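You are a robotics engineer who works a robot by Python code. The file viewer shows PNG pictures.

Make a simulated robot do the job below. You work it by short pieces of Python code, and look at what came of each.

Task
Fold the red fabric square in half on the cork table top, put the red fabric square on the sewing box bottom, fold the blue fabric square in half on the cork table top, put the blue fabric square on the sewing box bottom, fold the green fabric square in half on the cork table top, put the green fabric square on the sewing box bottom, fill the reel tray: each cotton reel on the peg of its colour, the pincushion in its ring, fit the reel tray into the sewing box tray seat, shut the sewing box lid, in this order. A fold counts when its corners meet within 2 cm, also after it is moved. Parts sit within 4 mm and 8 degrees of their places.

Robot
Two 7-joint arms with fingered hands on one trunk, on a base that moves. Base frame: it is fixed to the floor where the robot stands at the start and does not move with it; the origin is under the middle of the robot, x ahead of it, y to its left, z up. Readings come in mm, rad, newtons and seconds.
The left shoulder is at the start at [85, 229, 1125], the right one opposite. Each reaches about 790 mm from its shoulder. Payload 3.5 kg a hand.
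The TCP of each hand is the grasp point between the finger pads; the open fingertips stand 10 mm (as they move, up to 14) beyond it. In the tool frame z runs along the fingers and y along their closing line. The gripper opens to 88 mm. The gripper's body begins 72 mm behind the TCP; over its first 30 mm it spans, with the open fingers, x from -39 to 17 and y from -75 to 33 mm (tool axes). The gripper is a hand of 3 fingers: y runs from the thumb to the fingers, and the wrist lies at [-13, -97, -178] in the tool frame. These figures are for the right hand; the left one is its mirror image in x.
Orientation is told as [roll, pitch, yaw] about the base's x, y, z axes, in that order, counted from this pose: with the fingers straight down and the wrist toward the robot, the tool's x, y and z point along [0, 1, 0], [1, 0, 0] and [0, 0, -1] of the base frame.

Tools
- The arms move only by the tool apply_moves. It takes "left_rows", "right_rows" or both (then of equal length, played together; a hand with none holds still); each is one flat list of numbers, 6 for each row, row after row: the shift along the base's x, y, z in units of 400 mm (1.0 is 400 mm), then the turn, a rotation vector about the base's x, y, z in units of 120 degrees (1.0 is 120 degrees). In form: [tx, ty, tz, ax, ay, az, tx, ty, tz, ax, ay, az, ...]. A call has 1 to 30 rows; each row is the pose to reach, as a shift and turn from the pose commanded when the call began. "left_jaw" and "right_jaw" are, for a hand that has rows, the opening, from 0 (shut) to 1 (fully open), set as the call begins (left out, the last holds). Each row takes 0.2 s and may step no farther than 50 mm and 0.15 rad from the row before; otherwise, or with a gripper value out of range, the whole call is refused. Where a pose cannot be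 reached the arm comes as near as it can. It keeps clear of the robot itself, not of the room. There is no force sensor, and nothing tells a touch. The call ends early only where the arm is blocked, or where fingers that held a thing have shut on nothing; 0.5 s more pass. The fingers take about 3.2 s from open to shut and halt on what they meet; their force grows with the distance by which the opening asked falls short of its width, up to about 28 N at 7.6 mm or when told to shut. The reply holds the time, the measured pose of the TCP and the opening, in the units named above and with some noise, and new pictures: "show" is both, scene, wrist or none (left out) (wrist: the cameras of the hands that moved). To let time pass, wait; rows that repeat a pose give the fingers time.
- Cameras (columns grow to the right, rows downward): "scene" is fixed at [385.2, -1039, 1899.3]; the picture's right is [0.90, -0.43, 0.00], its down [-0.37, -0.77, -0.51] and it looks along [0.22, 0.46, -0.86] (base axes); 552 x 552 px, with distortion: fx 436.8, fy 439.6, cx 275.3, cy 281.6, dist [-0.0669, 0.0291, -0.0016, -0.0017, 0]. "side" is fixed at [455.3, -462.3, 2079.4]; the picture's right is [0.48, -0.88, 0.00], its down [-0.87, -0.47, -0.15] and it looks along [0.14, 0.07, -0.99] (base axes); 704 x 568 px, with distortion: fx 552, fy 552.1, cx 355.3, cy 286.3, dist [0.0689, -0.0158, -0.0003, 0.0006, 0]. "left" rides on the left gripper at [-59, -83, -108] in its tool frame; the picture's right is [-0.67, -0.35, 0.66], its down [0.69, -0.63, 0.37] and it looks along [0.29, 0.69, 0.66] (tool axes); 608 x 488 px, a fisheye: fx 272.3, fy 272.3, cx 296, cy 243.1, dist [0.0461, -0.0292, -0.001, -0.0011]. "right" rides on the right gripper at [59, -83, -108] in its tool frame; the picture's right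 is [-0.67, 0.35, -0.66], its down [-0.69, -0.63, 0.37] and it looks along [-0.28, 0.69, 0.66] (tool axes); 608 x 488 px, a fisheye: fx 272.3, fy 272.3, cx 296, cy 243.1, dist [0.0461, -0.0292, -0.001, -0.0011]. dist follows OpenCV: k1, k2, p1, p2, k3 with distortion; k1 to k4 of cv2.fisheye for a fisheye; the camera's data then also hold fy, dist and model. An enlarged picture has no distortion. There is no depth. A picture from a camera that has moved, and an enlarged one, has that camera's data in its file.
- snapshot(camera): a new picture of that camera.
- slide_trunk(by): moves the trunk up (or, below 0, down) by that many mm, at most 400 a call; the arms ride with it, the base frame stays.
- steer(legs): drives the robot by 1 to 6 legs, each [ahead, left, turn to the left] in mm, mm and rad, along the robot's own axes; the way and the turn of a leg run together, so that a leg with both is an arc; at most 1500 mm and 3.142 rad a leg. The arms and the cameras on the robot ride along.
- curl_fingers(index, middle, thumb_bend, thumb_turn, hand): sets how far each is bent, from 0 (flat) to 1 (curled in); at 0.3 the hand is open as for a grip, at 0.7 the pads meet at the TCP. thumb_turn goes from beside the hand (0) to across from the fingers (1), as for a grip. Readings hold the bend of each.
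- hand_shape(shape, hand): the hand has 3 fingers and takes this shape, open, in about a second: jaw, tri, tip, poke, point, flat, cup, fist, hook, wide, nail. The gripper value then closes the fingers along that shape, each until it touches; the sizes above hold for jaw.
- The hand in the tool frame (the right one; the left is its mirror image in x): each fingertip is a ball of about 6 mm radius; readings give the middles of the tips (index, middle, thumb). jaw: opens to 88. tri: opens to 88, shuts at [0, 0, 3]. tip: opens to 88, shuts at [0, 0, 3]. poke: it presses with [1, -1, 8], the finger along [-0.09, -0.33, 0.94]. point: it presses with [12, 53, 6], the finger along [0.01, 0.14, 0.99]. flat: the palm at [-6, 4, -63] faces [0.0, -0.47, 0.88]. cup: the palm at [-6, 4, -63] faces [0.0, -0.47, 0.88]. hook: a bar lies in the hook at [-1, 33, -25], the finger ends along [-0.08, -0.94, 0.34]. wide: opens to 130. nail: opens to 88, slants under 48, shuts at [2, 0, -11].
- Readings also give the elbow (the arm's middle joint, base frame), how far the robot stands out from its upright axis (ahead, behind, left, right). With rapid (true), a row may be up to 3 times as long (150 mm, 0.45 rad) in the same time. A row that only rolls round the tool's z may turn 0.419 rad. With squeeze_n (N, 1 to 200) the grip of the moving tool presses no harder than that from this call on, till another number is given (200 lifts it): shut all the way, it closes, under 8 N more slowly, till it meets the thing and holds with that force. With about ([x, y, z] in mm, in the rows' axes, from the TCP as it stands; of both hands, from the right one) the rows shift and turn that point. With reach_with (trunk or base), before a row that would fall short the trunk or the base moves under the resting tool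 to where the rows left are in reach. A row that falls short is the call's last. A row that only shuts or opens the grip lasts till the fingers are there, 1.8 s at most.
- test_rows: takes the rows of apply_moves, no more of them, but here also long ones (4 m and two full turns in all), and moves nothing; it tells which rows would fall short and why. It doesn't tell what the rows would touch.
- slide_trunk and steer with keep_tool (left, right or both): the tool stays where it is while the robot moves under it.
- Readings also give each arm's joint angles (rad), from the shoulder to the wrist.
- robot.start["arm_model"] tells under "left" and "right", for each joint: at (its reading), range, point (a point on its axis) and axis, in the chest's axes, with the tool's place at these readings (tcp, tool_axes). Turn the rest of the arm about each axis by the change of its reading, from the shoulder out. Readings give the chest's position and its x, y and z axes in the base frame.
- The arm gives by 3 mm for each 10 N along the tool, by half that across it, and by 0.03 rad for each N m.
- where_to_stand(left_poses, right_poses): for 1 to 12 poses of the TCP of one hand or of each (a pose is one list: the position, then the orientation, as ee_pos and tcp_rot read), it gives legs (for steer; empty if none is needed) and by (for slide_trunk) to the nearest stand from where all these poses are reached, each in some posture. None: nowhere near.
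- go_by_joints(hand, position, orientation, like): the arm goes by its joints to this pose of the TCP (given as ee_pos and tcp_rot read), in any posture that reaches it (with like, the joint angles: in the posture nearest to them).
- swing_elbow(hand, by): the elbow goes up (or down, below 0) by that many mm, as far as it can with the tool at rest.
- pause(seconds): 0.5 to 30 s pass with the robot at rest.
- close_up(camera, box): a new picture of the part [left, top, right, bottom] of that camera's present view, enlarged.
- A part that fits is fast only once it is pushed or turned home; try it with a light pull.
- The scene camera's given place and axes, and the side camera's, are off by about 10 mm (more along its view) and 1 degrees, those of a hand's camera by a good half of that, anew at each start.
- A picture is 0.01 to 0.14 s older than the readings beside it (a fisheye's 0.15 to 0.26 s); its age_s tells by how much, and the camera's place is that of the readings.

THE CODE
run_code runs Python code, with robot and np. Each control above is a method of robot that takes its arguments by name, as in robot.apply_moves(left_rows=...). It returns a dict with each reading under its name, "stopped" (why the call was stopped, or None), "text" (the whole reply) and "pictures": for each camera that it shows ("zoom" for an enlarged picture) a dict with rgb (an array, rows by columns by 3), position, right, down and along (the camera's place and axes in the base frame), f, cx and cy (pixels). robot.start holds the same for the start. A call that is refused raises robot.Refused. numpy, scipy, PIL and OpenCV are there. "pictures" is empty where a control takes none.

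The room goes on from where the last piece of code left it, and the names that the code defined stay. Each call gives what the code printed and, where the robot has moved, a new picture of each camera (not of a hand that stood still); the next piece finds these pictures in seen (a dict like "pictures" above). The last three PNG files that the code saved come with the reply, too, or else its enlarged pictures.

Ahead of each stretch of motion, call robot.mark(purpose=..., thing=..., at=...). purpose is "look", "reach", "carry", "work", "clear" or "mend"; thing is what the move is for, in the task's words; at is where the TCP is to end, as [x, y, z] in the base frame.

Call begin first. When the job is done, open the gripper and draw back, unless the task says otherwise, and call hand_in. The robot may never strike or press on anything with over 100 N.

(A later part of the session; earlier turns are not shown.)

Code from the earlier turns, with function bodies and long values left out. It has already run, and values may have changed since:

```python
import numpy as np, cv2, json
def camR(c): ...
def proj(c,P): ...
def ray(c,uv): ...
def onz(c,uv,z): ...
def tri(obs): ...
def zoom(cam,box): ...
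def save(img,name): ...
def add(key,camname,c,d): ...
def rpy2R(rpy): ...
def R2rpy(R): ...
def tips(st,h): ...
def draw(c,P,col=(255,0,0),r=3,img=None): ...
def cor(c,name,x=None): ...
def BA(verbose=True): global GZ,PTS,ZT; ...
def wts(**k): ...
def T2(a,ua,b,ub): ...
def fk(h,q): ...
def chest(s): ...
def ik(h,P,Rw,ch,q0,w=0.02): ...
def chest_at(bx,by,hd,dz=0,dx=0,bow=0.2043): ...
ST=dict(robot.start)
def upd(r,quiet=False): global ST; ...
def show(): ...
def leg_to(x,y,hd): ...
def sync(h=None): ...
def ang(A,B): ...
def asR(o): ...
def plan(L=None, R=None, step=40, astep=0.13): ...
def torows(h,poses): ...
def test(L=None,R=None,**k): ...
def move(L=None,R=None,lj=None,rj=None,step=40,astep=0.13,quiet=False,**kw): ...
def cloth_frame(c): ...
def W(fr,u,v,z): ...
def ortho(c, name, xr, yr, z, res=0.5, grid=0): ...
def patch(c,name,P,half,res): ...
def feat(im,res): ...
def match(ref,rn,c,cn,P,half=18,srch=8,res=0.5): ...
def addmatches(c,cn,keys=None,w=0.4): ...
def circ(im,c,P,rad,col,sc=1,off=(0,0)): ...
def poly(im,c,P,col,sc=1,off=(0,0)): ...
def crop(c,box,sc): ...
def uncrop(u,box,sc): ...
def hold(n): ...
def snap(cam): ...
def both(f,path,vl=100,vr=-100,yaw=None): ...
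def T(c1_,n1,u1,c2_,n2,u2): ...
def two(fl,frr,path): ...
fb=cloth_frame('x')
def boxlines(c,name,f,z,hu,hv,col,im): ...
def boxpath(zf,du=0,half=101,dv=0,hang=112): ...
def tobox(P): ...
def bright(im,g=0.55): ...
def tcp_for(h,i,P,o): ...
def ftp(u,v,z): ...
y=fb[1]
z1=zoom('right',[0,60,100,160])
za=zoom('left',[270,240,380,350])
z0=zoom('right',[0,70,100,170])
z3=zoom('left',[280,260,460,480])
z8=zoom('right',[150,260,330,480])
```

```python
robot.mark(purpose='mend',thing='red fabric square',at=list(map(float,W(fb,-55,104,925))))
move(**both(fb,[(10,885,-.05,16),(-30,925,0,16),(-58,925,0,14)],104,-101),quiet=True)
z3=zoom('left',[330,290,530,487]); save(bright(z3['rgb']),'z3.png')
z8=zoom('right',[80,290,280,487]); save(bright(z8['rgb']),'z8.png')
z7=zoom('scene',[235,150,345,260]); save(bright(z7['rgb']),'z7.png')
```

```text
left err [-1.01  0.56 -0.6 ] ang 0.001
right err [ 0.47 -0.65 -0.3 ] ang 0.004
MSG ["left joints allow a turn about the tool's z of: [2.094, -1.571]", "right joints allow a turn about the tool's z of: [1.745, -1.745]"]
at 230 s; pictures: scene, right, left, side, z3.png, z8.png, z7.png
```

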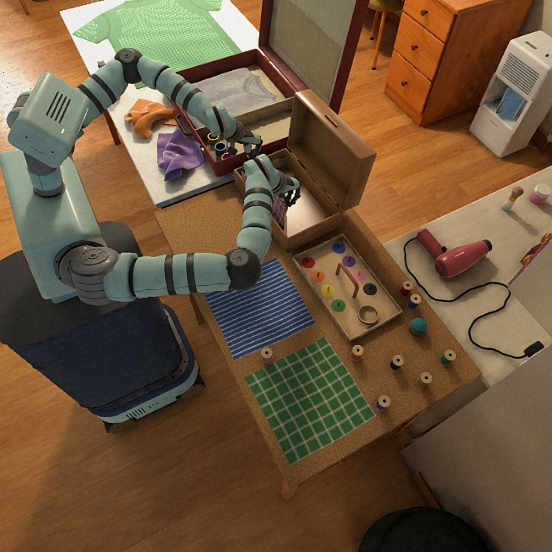

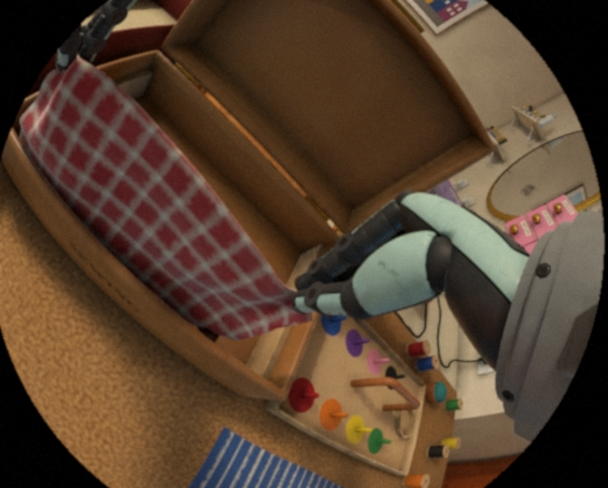

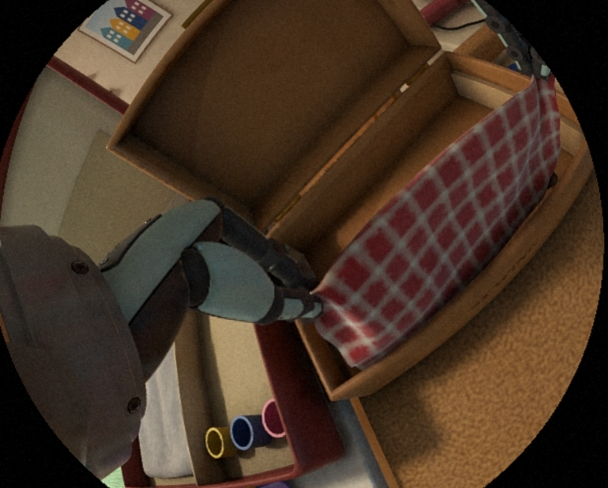

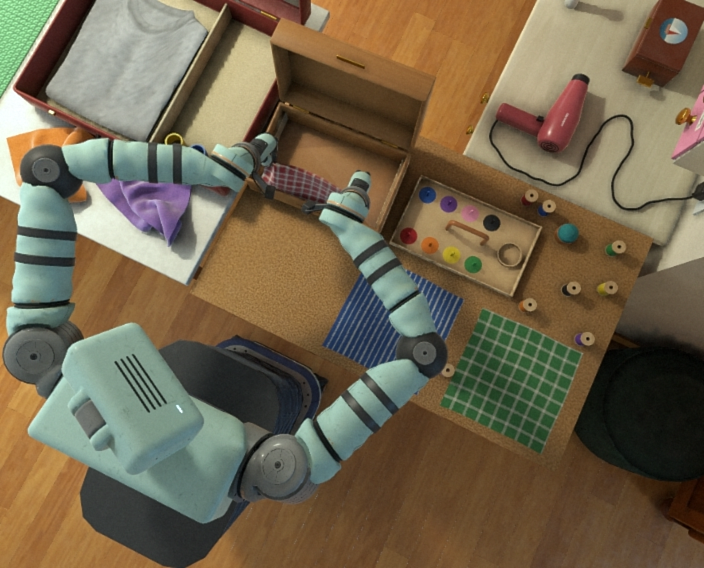

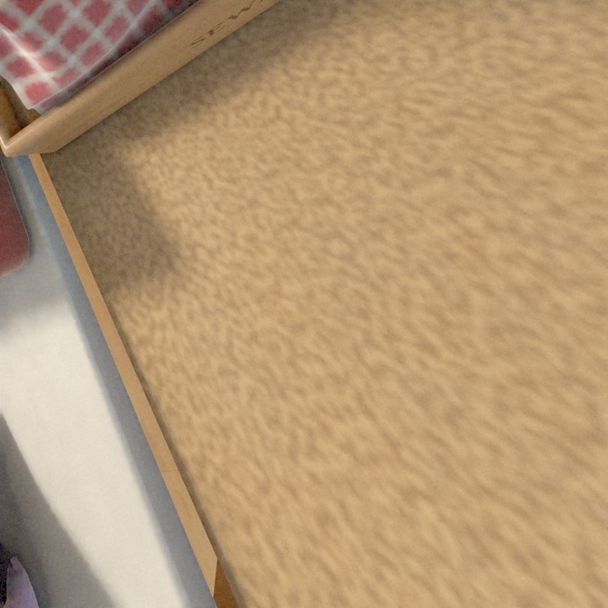

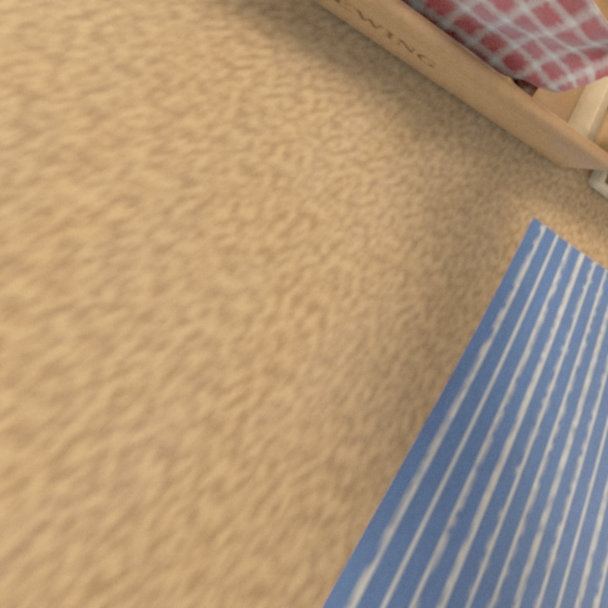

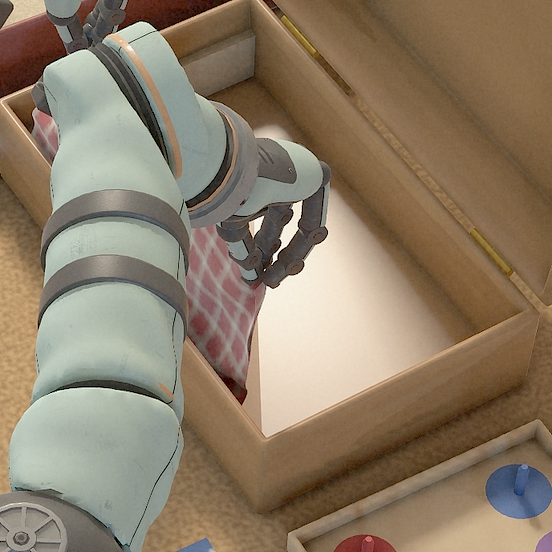

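```python
za=zoom('left',[305,290,405,390]); zb=zoom('right',[180,275,300,375]); zc=zoom('left',[500,110,590,230]); zd=zoom('right',[0,60,100,200]); z6=zoom('side',[255,140,365,230])
def tile(*ps,h=560):
    return np.hstack([cv2.resize(bright(p['rgb']),(int(p['rgb'].shape[1]*h/p['rgb'].shape[0]),h)) for p in ps])
save(tile(za,zb,h=608),'t1.png'); save(tile(zd,zc,h=608),'t2.png'); save(bright(z6['rgb']),'z6.png')
```

```text
at 230 s; pictures: t1.png, t2.png, z6.png
```

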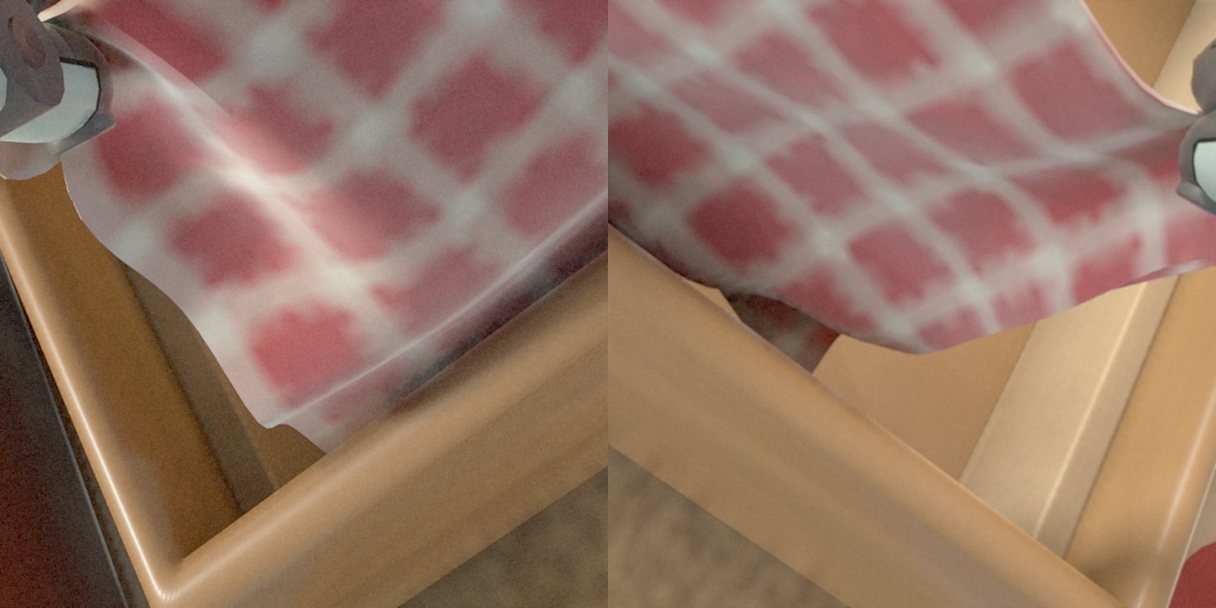

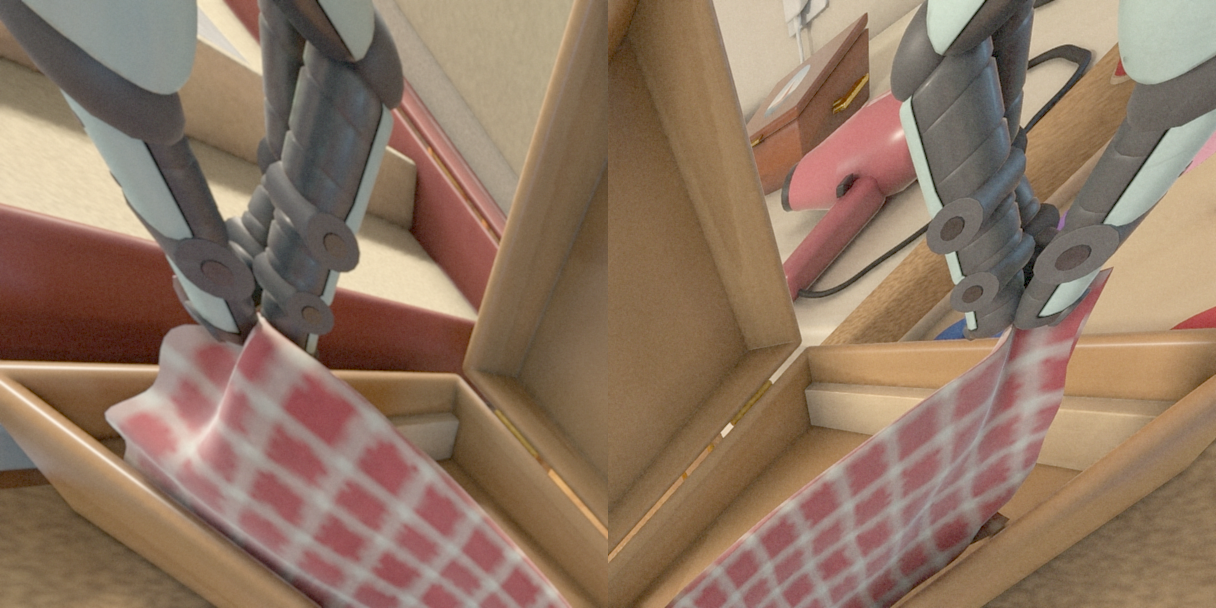

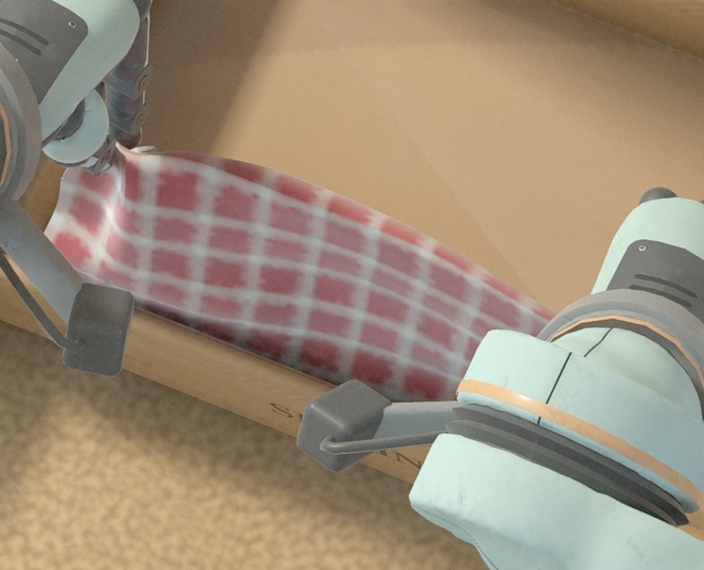

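```python
robot.mark(purpose='carry',thing='red fabric square',at=list(map(float,W(fb,42,104,803))))
move(**both(fb,[(-40,905,0,12),(-12,875,0,12),(20,838,.04,12),(42,808,.08,10)],104,-101),quiet=True)
za=zoom('left',[300,290,470,487]); zb=zoom('right',[140,290,310,487]); z6=zoom('side',[255,120,375,230])
save(tile(za,zb,h=608),'t1.png'); save(bright(z6['rgb']),'z6.png')
```

```text
left err [0.18 0.15 0.1 ] ang 0.006
right err [ 0.56 -0.36 -0.7 ] ang 0.005
MSG ["left joints allow a turn about the tool's z of: [0.524, -0.349]", "right joints allow a turn about the tool's z of: [0.349, -0.349]"]
at 234 s; pictures: scene, right, left, side, t1.png, z6.png
```

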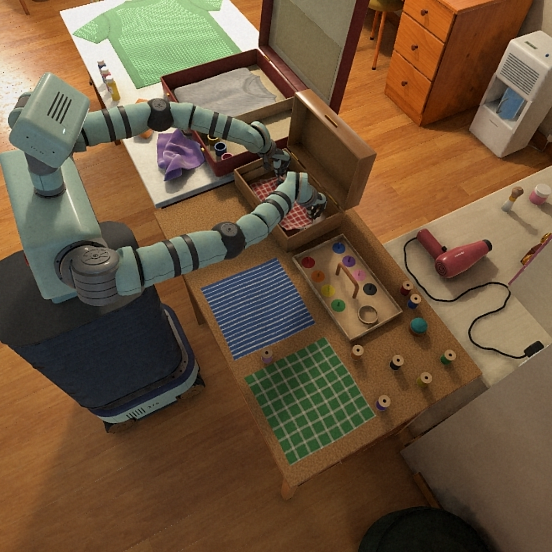

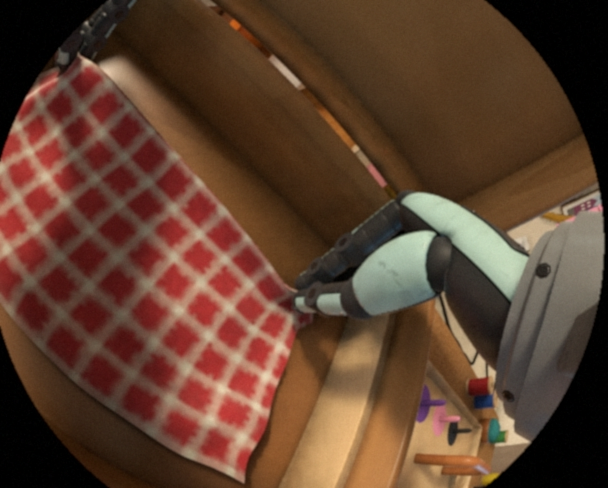

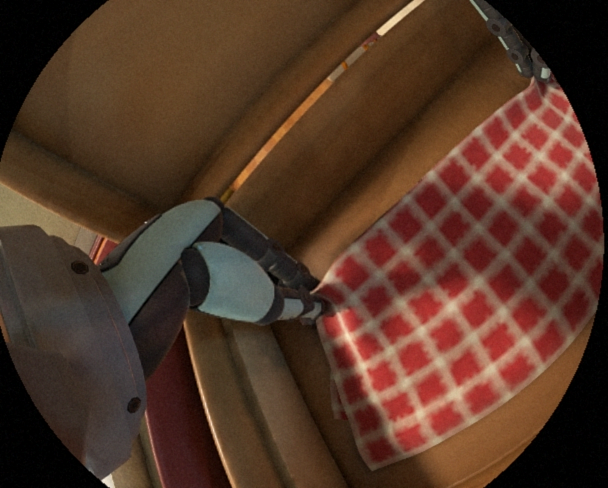

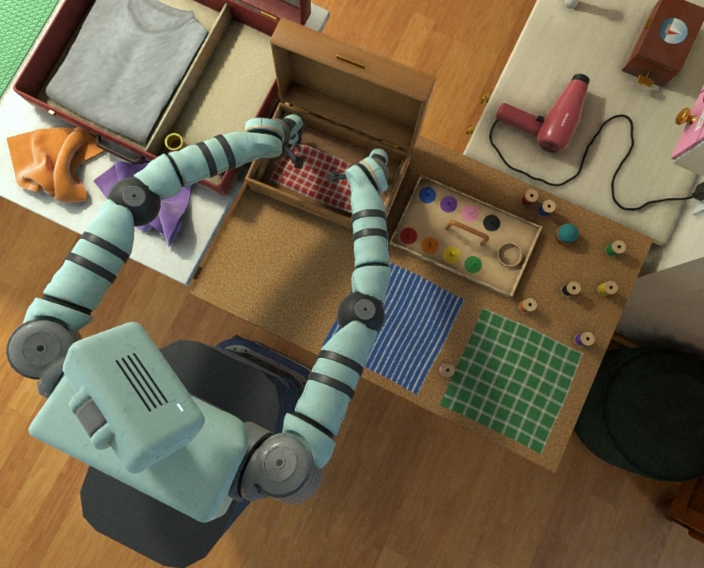

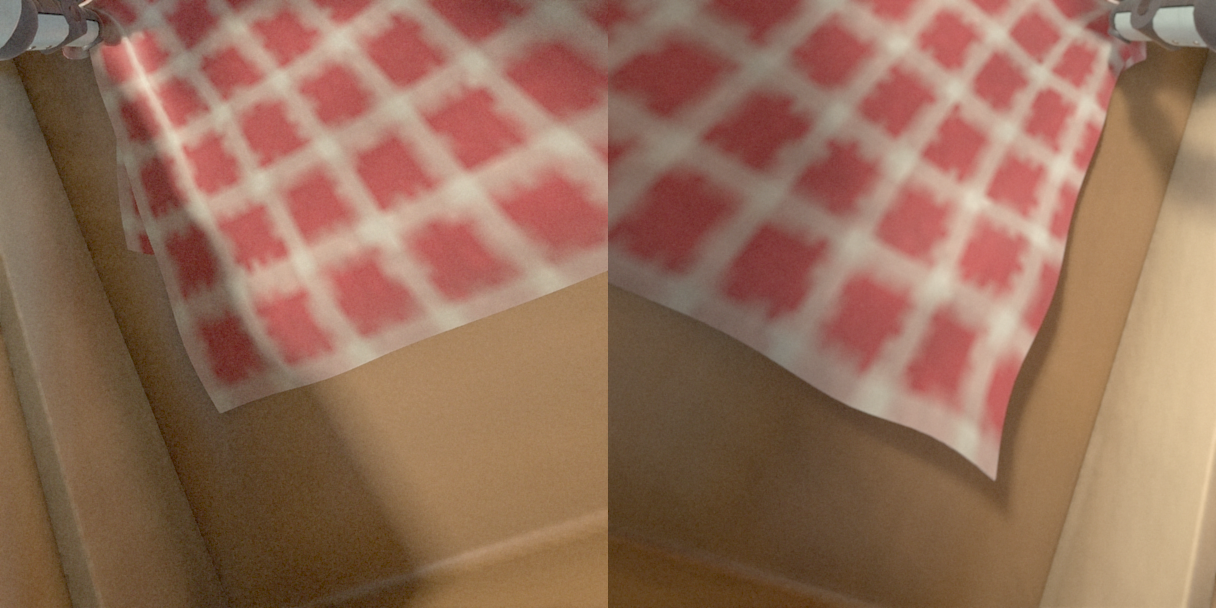

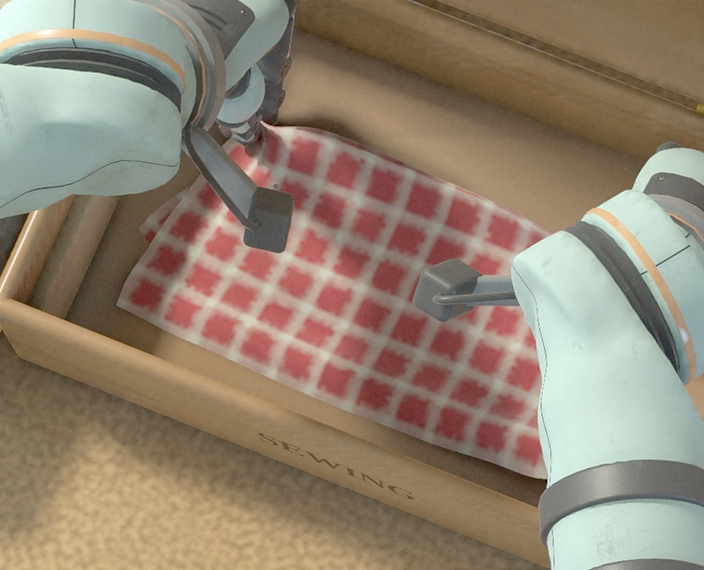

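```python
p=onz(cor(za,'left'),[(220,414),(127,250)],784.3); print(tobox(p[0]),tobox(p[1]),np.linalg.norm(p[0]-p[1]))
p=onz(cor(zb,'right'),[(996-608,481)],789); print(tobox(p))
zc=zoom('scene',[280,190,335,245]); zd=zoom('scene',[243,160,298,215])
ze=zoom('left',[295,275,375,425]); zf=zoom('right',[255,270,335,350])
zg=zoom('right',[0,30,120,150]); zh=zoom('left',[490,30,607,150])
save(tile(zc,zd,h=608),'t1.png'); save(tile(ze,zf,h=608),'t2.png'); save(tile(zg,zh,h=608),'t3.png')
```

```text
[-62.71 132.51 784.3 ] [-23.29 138.3  784.3 ] 39.84370160098663
[ -69.64 -129.06  789.  ]
at 234 s; pictures: t1.png, t2.png, t3.png
```

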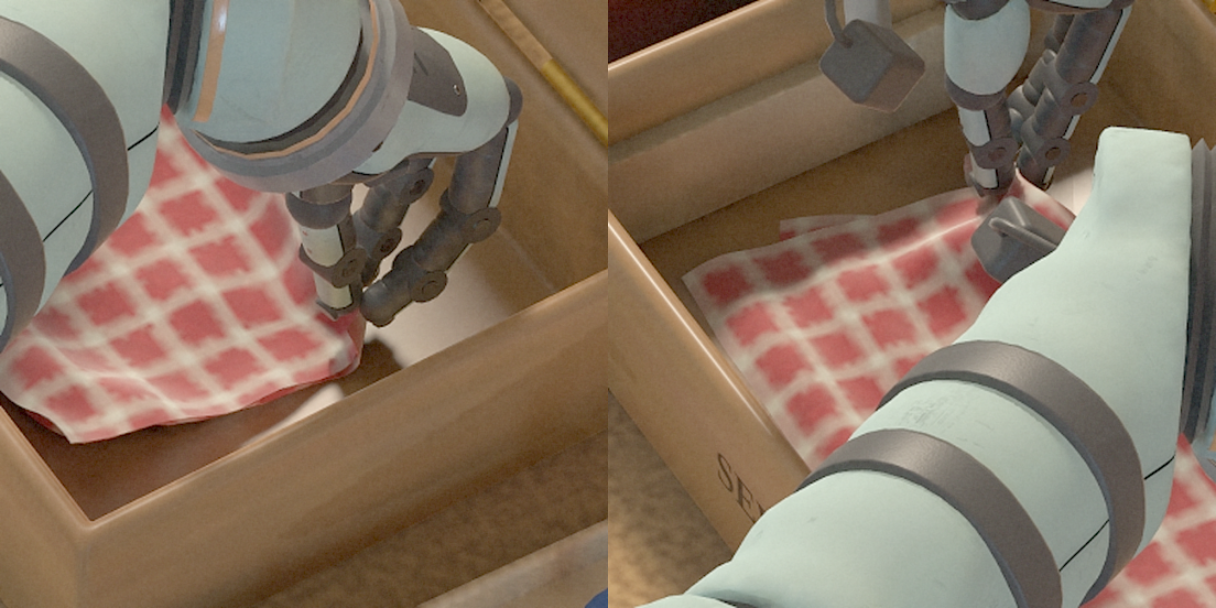

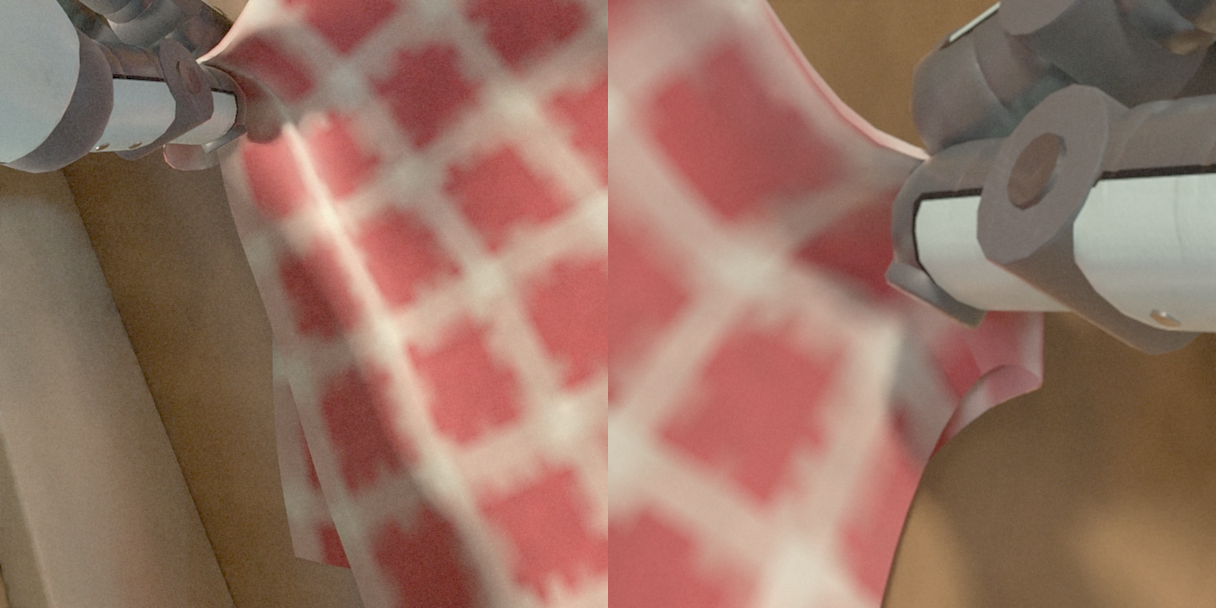

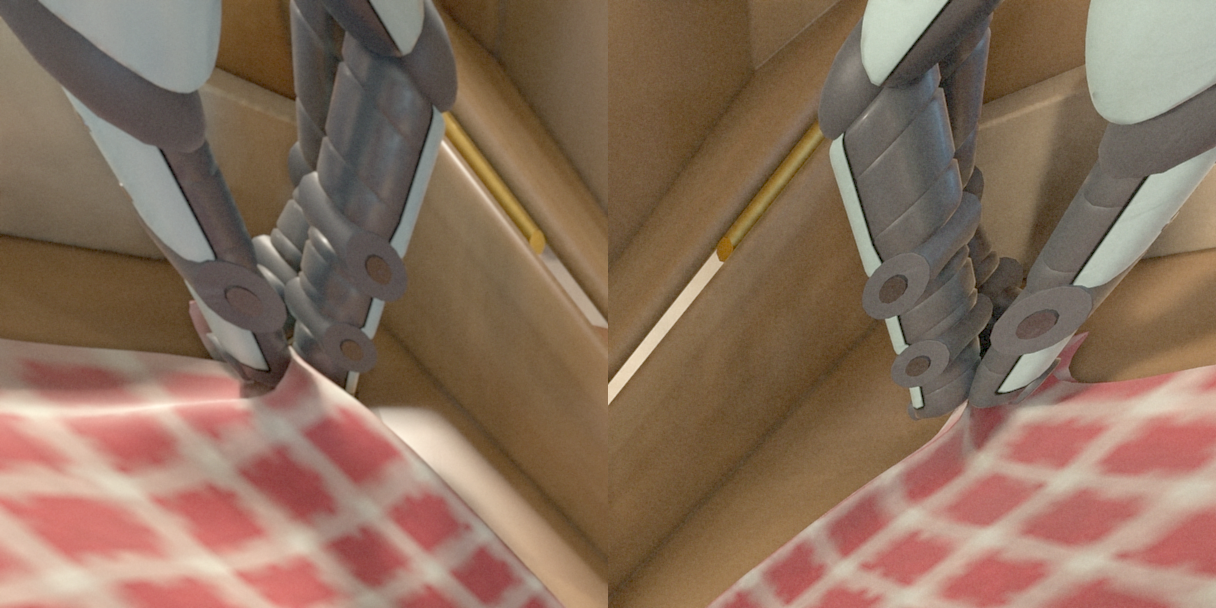

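```python
robot.mark(purpose='mend',thing='red fabric square',at=list(map(float,W(fb,-165,104,905))))
move(**both(fb,[(20,860,.02,16),(-5,920,0,18),(-90,920,0,20),(-165,905,0,18)],104,-101),quiet=True)
z6=zoom('side',[235,150,365,260]); zc=zoom('scene',[215,155,325,265])
save(tile(z6,zc,h=608),'t1.png')
```

```text
left err [ 0.26  0.37 -0.5 ] ang 0.005
right err [ 0.44 -0.14 -0.2 ] ang 0.002
MSG ["left joints allow a turn about the tool's z of: [2.618, -1.571]", "right joints allow a turn about the tool's z of: [0.873, -2.443]"]
at 239 s; pictures: scene, right, left, side, t1.png
```

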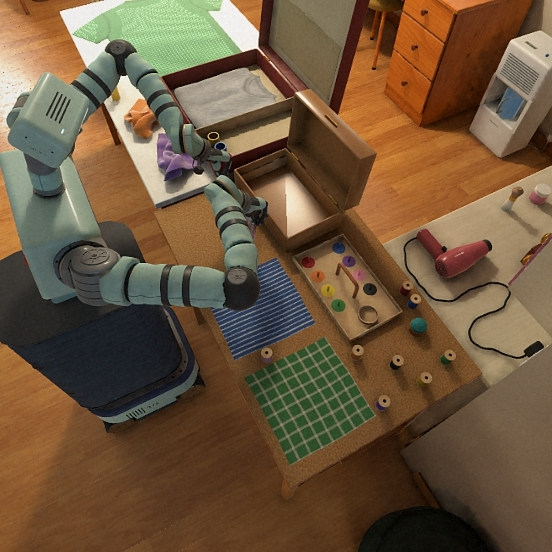

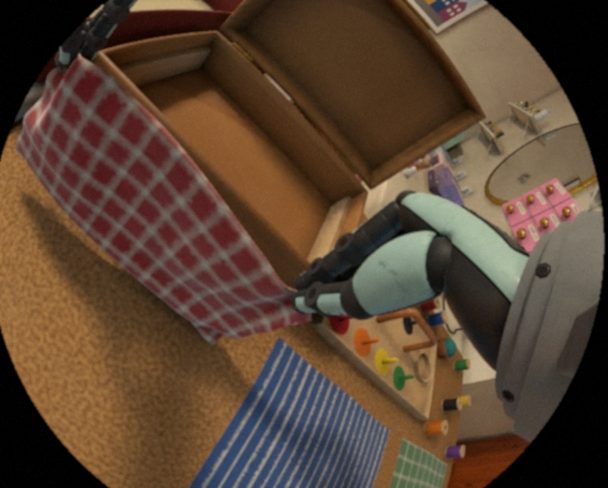

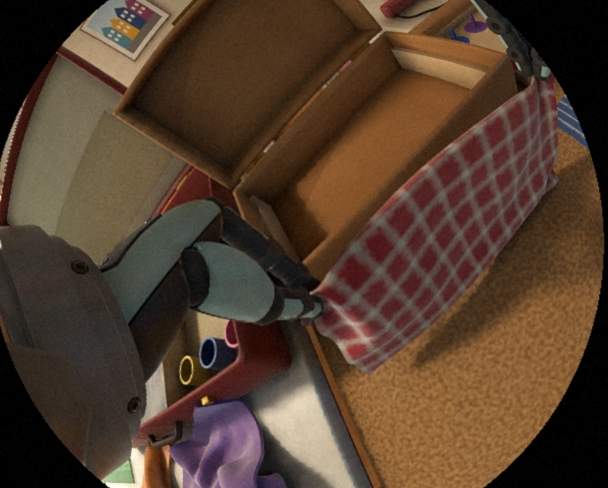

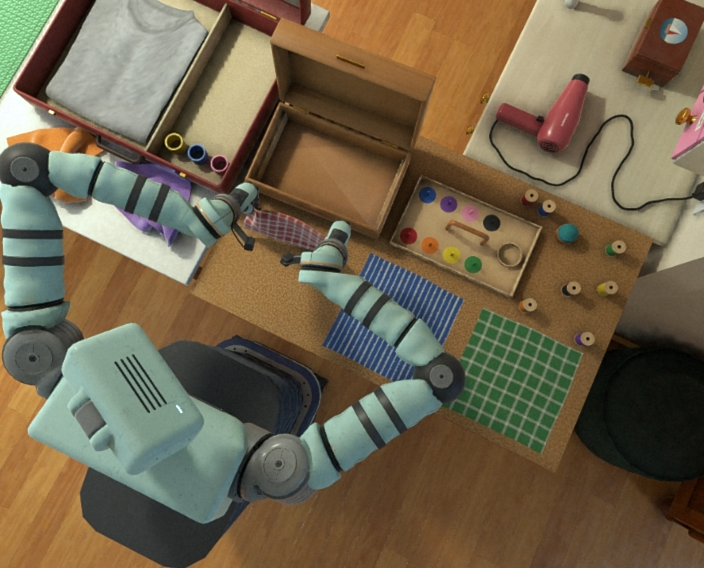

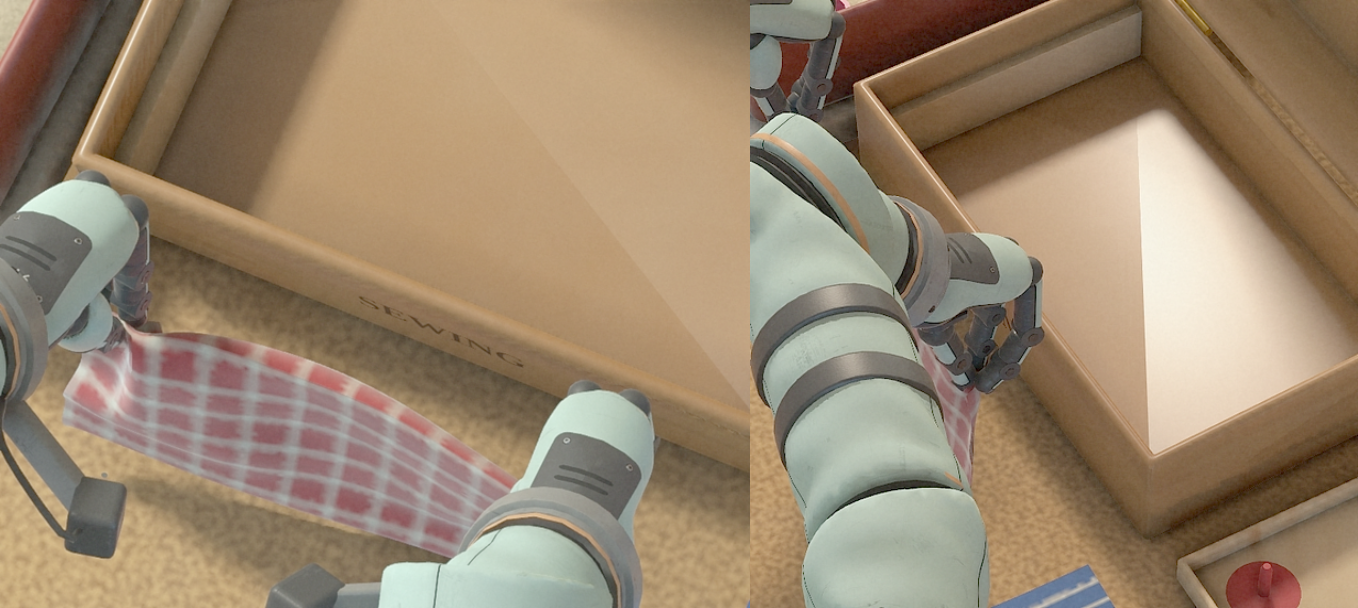

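```python
za=zoom('left',[305,285,425,405]); zb=zoom('right',[165,270,285,390]); zc=zoom('left',[470,130,590,290]); zd=zoom('right',[0,90,100,230])
save(tile(za,zb,h=608),'t1.png'); save(tile(zd,zc,h=608),'t2.png')
```

```text
at 239 s; pictures: t1.png, t2.png
```

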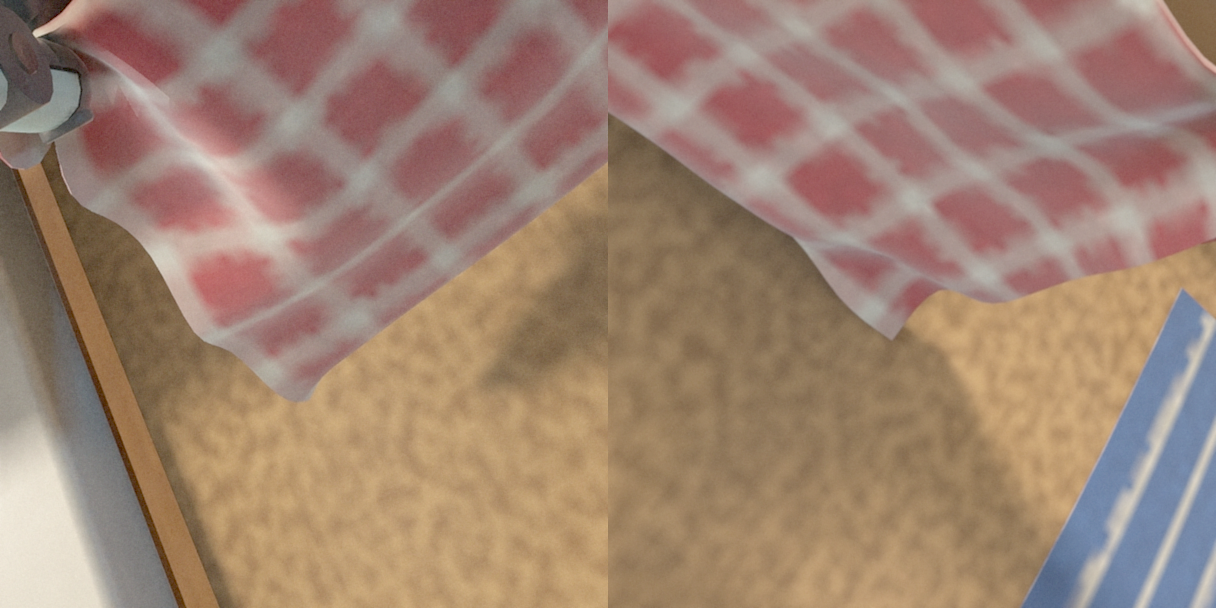

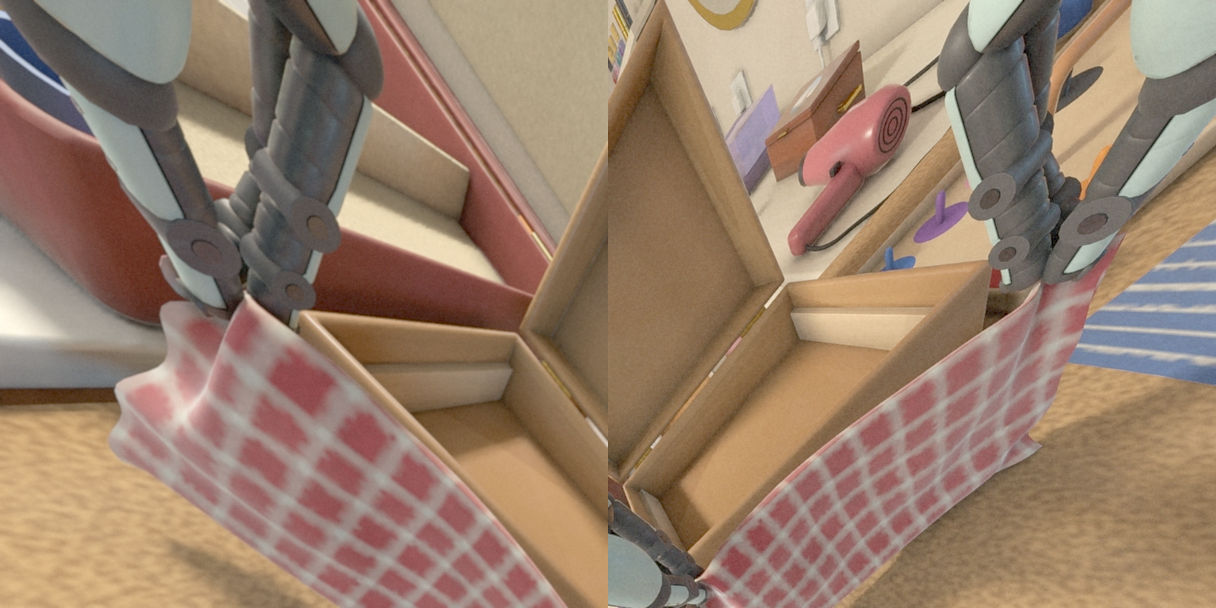

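```python
for uu,pp in [(-315,.3),(-340,.4),(-355,.45)]:
    print(uu,pp); 
    d=both(fb,[(-150,890,0,12),(-220,880,.1,16),(-290,835,pp*.7,16),(uu,800,pp,12)],104,-101)
    test(d['L'],d['R'])
```

```text
-315 0.3
17 rows: every row is in reach
left fingertips at the last pose, as now bent (base frame): [[510.0, -113.0, 795.0], [506.0, -97.0, 797.0], [500.0, -108.0, 798.0]]
right fingertips at the last pose, as now bent (base frame): [[528.0, -306.0, 797.0], [528.0, -321.0, 797.0], [520.0, -312.0, 798.0]]
-340 0.4
19 rows: every row is in reach
left fingertips at the last pose, as now bent (base frame): [[485.0, -115.0, 795.0], [481.0, -100.0, 797.0], [475.0, -110.0, 799.0]]
right fingertips at the last pose, as now bent (base frame): [[503.0, -309.0, 797.0], [503.0, -324.0, 797.0], [495.0, -314.0, 799.0]]
-355 0.45
20 rows: every row is in reach
left fingertips at the last pose, as now bent (base frame): [[470.0, -117.0, 795.0], [466.0, -101.0, 797.0], [460.0, -112.0, 799.0]]
right fingertips at the last pose, as now bent (base frame): [[488.0, -310.0, 797.0], [488.0, -325.0, 798.0], [480.0, -316.0, 800.0]]
at 239 s; pictures: scene, side
```

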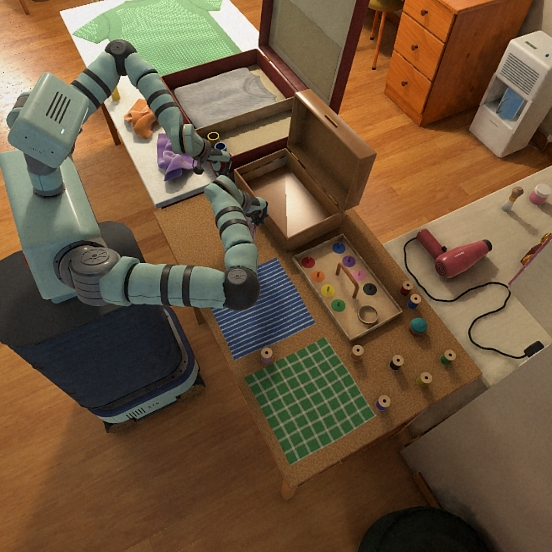

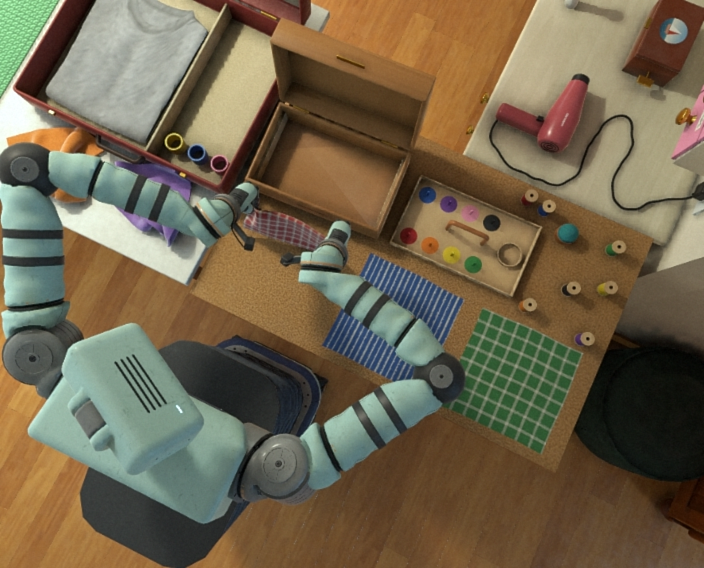

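```python
robot.mark(purpose='mend',thing='red fabric square',at=list(map(float,W(fb,-340,118,805))))
path=[(-165,0,884,0,10),(-235,6,878,.1,14),(-295,11,838,.28,14),(-340,14,805,.4,12)]
move(L=[(W(fb,u,104+dv,z),[0,p,y],s) for u,dv,z,p,s in path],R=[(W(fb,u,-101+dv,z),[0,p,y],s) for u,dv,z,p,s in path],quiet=True)
z6=zoom('side',[205,195,345,325]); zc=zoom('scene',[165,170,285,290])
save(tile(z6,zc,h=608),'t1.png')
```

```text
left err [-0.71  0.08  0.1 ] ang 0.003
right err [ 0.17 -0.13  0.2 ] ang 0.004
MSG ["left joints allow a turn about the tool's z of: [0.873, -1.396]", "right joints allow a turn about the tool's z of: [1.571, -2.443]"]
at 244 s; pictures: scene, right, left, side, t1.png
```

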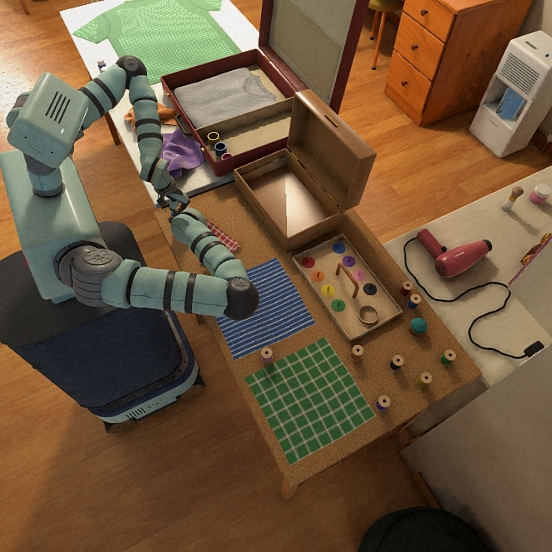

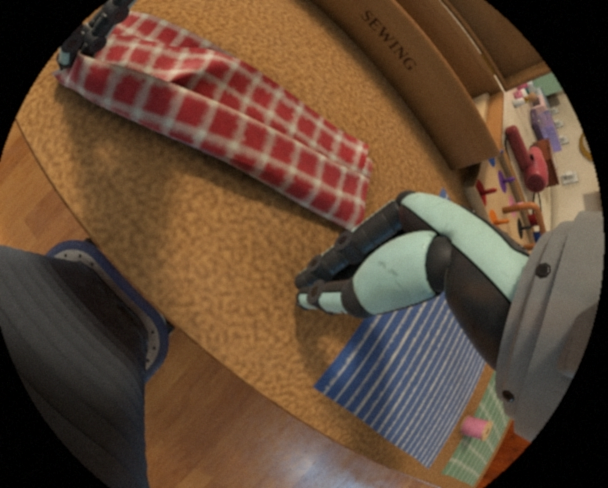

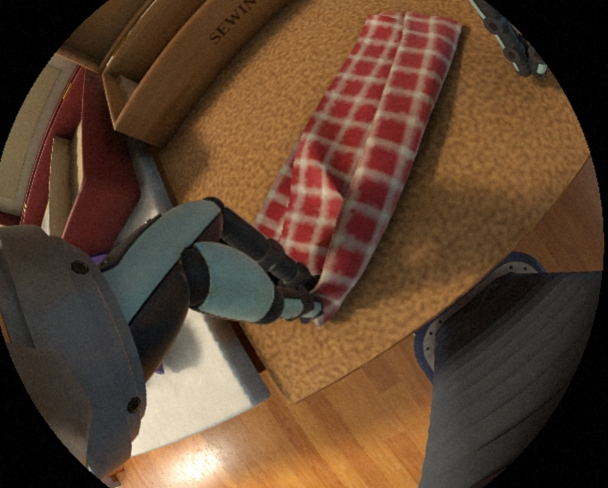

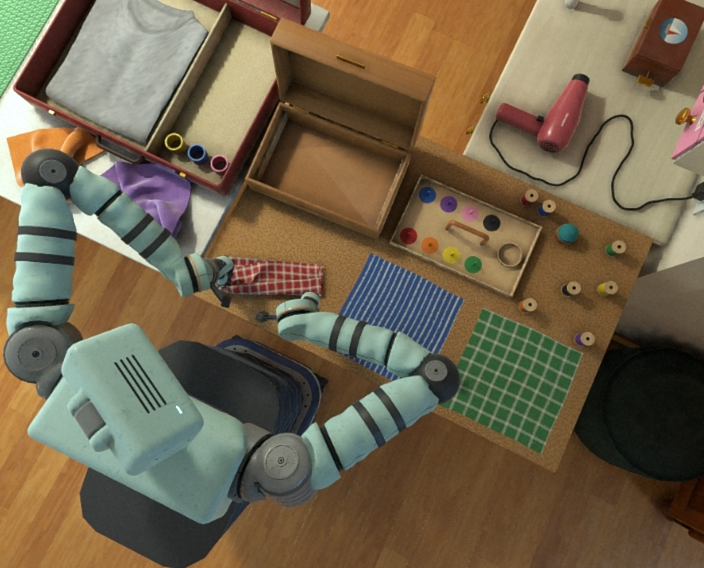

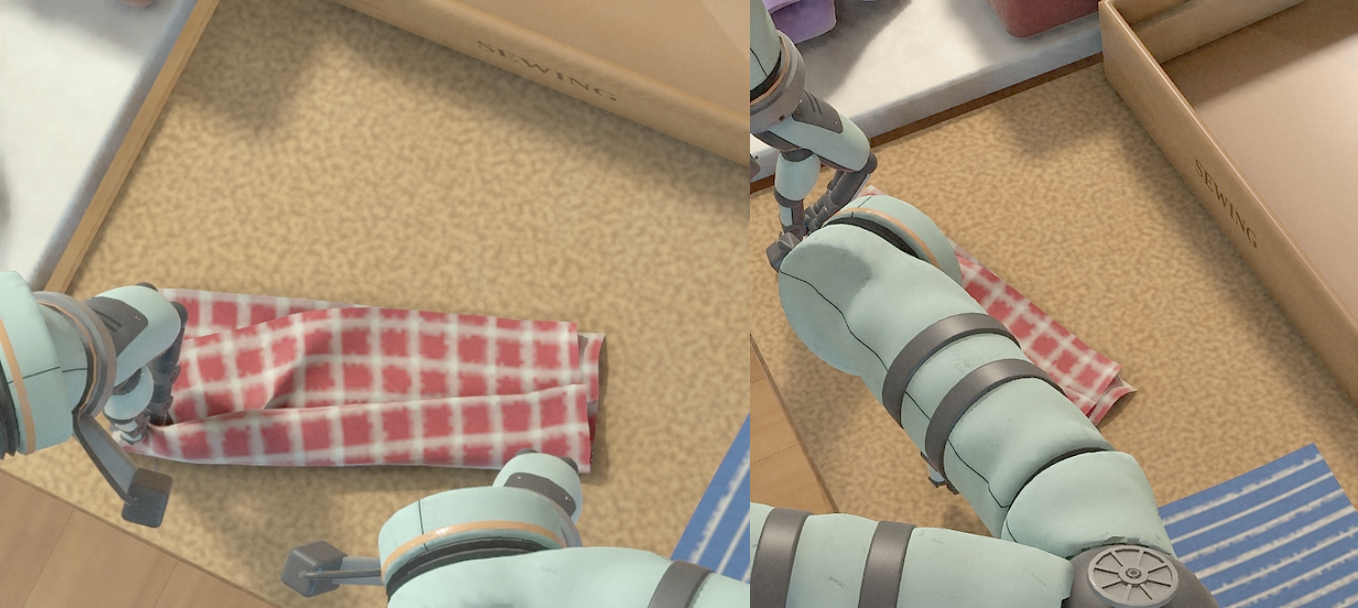

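```python
s1=snap('left'); s2=snap('right')
za=zoom('left',[235,130,415,340]); zb=zoom('right',[270,100,400,250]); zc=zoom('left',[340,0,480,140]); zd=zoom('right',[40,0,240,160])
z6=zoom('side',[215,235,335,315])
save(tile(za,zb,h=608),'t1.png'); save(tile(zd,zc,h=608),'t2.png'); save(bright(ortho(z6,'side',(440,700),(-340,-20),785,0.33,20)),'o1.png')
```

```text
at 248 s; pictures: t1.png, t2.png, o1.png
```

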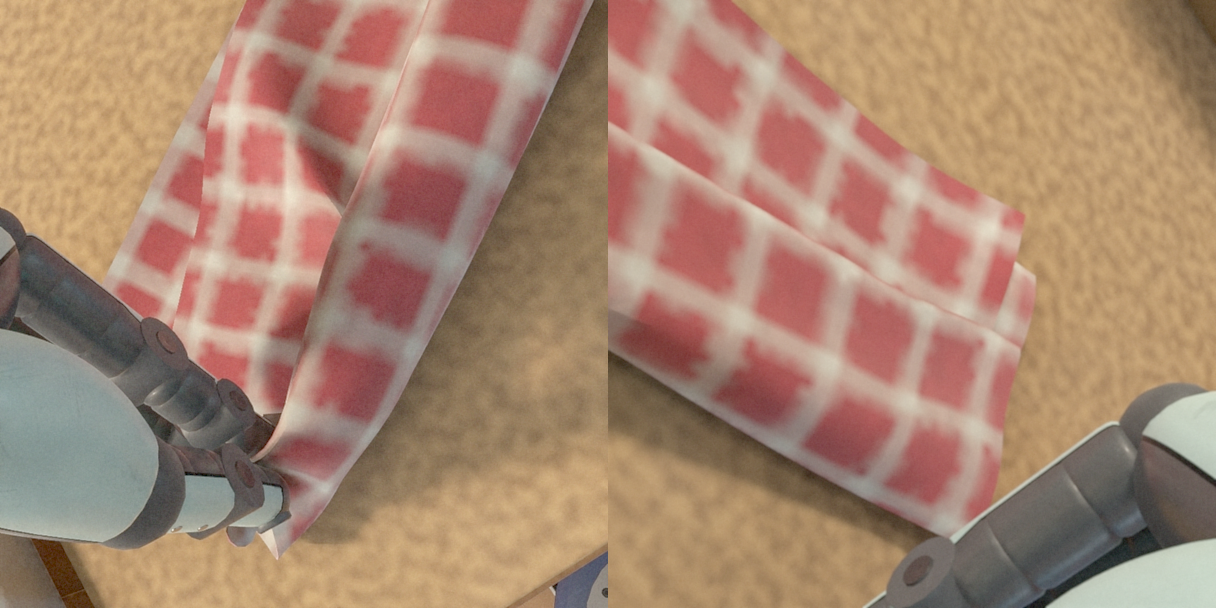

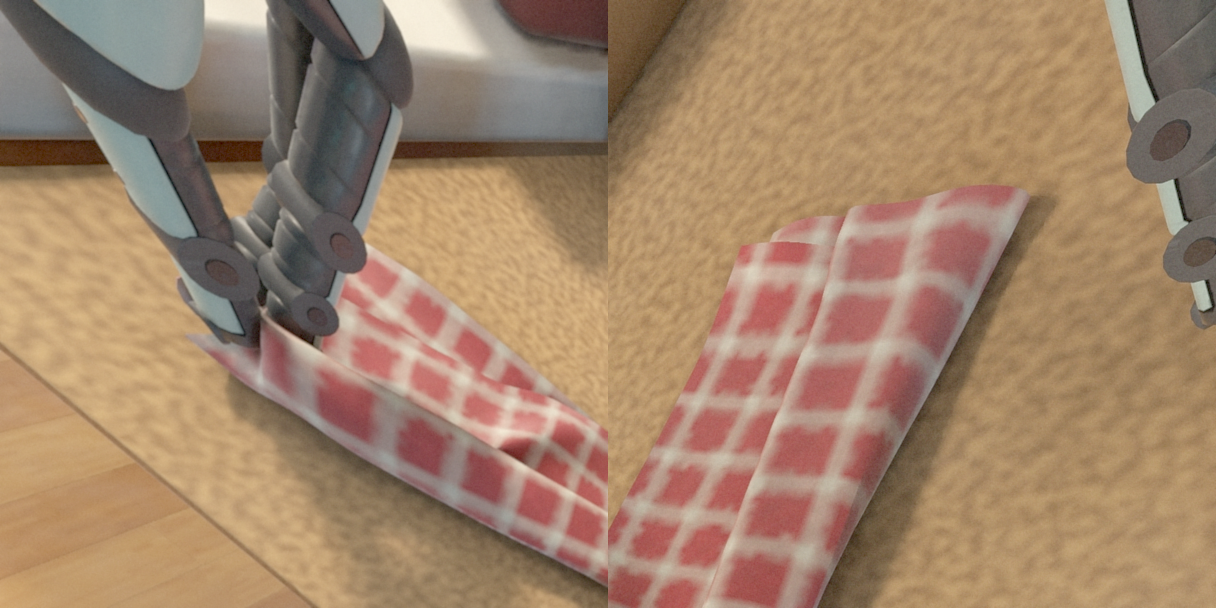

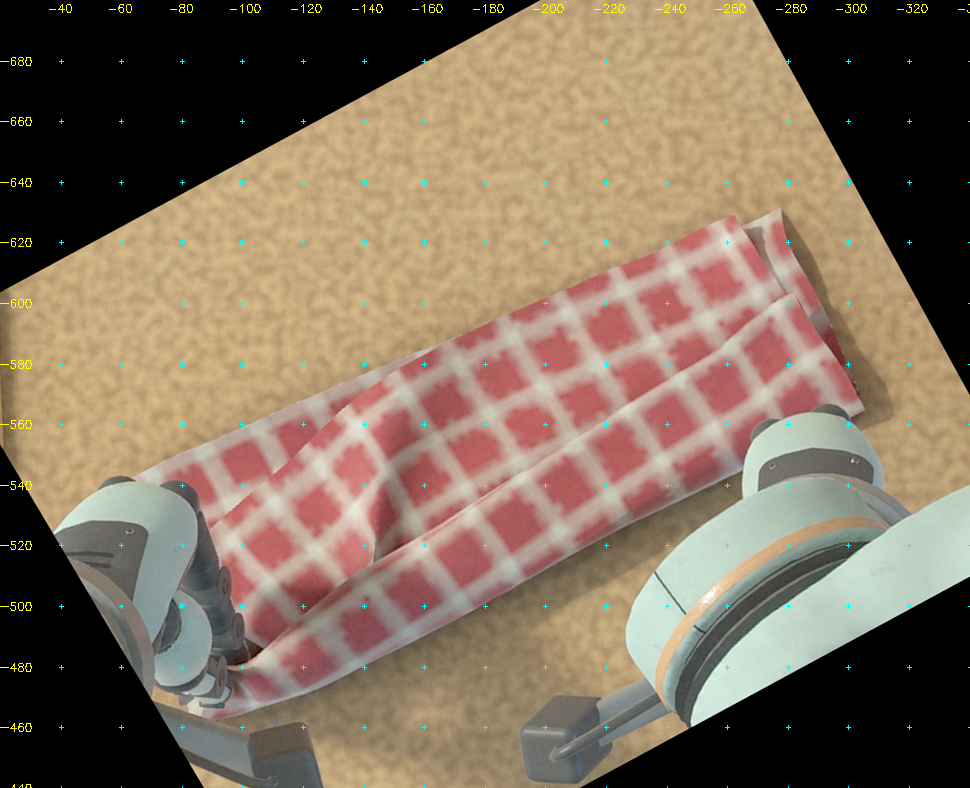

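```python
for n,a_,b_ in [('crest',(412,347),(240,211)),('Bcorner',(417,214),(132,243)),('Acorner',(427,275),(165,236)),('crest x',(322,312),(222,283))]:
    f_=tri([(cor(zb,'right'),a_),(cor(zc,'left'),b_)]); print(n,f_)
print(ST['left_fingertips'],ST['right_fingertips'],ST['left_opening'])
```

```text
crest (array([ 605.52, -283.35,  788.73]), array([0.49, 0.49]))
Bcorner (array([ 630.51, -263.19,  788.05]), array([0.02, 0.02]))
Acorner (array([ 634.53, -277.42,  776.9 ]), array([0.73, 0.73]))
crest x (array([ 587.31, -263.55,  792.55]), array([0.18, 0.18]))
[[-5.3, 3.0, 4.3], [10.2, 0.2, 3.0], [0.8, -7.3, 3.5]] [[5.1, 2.3, 3.4], [-8.5, 1.9, 3.9], [-1.2, -4.9, 3.0]] 0.0
at 248 s; pictures: none, as the robot has not moved
```

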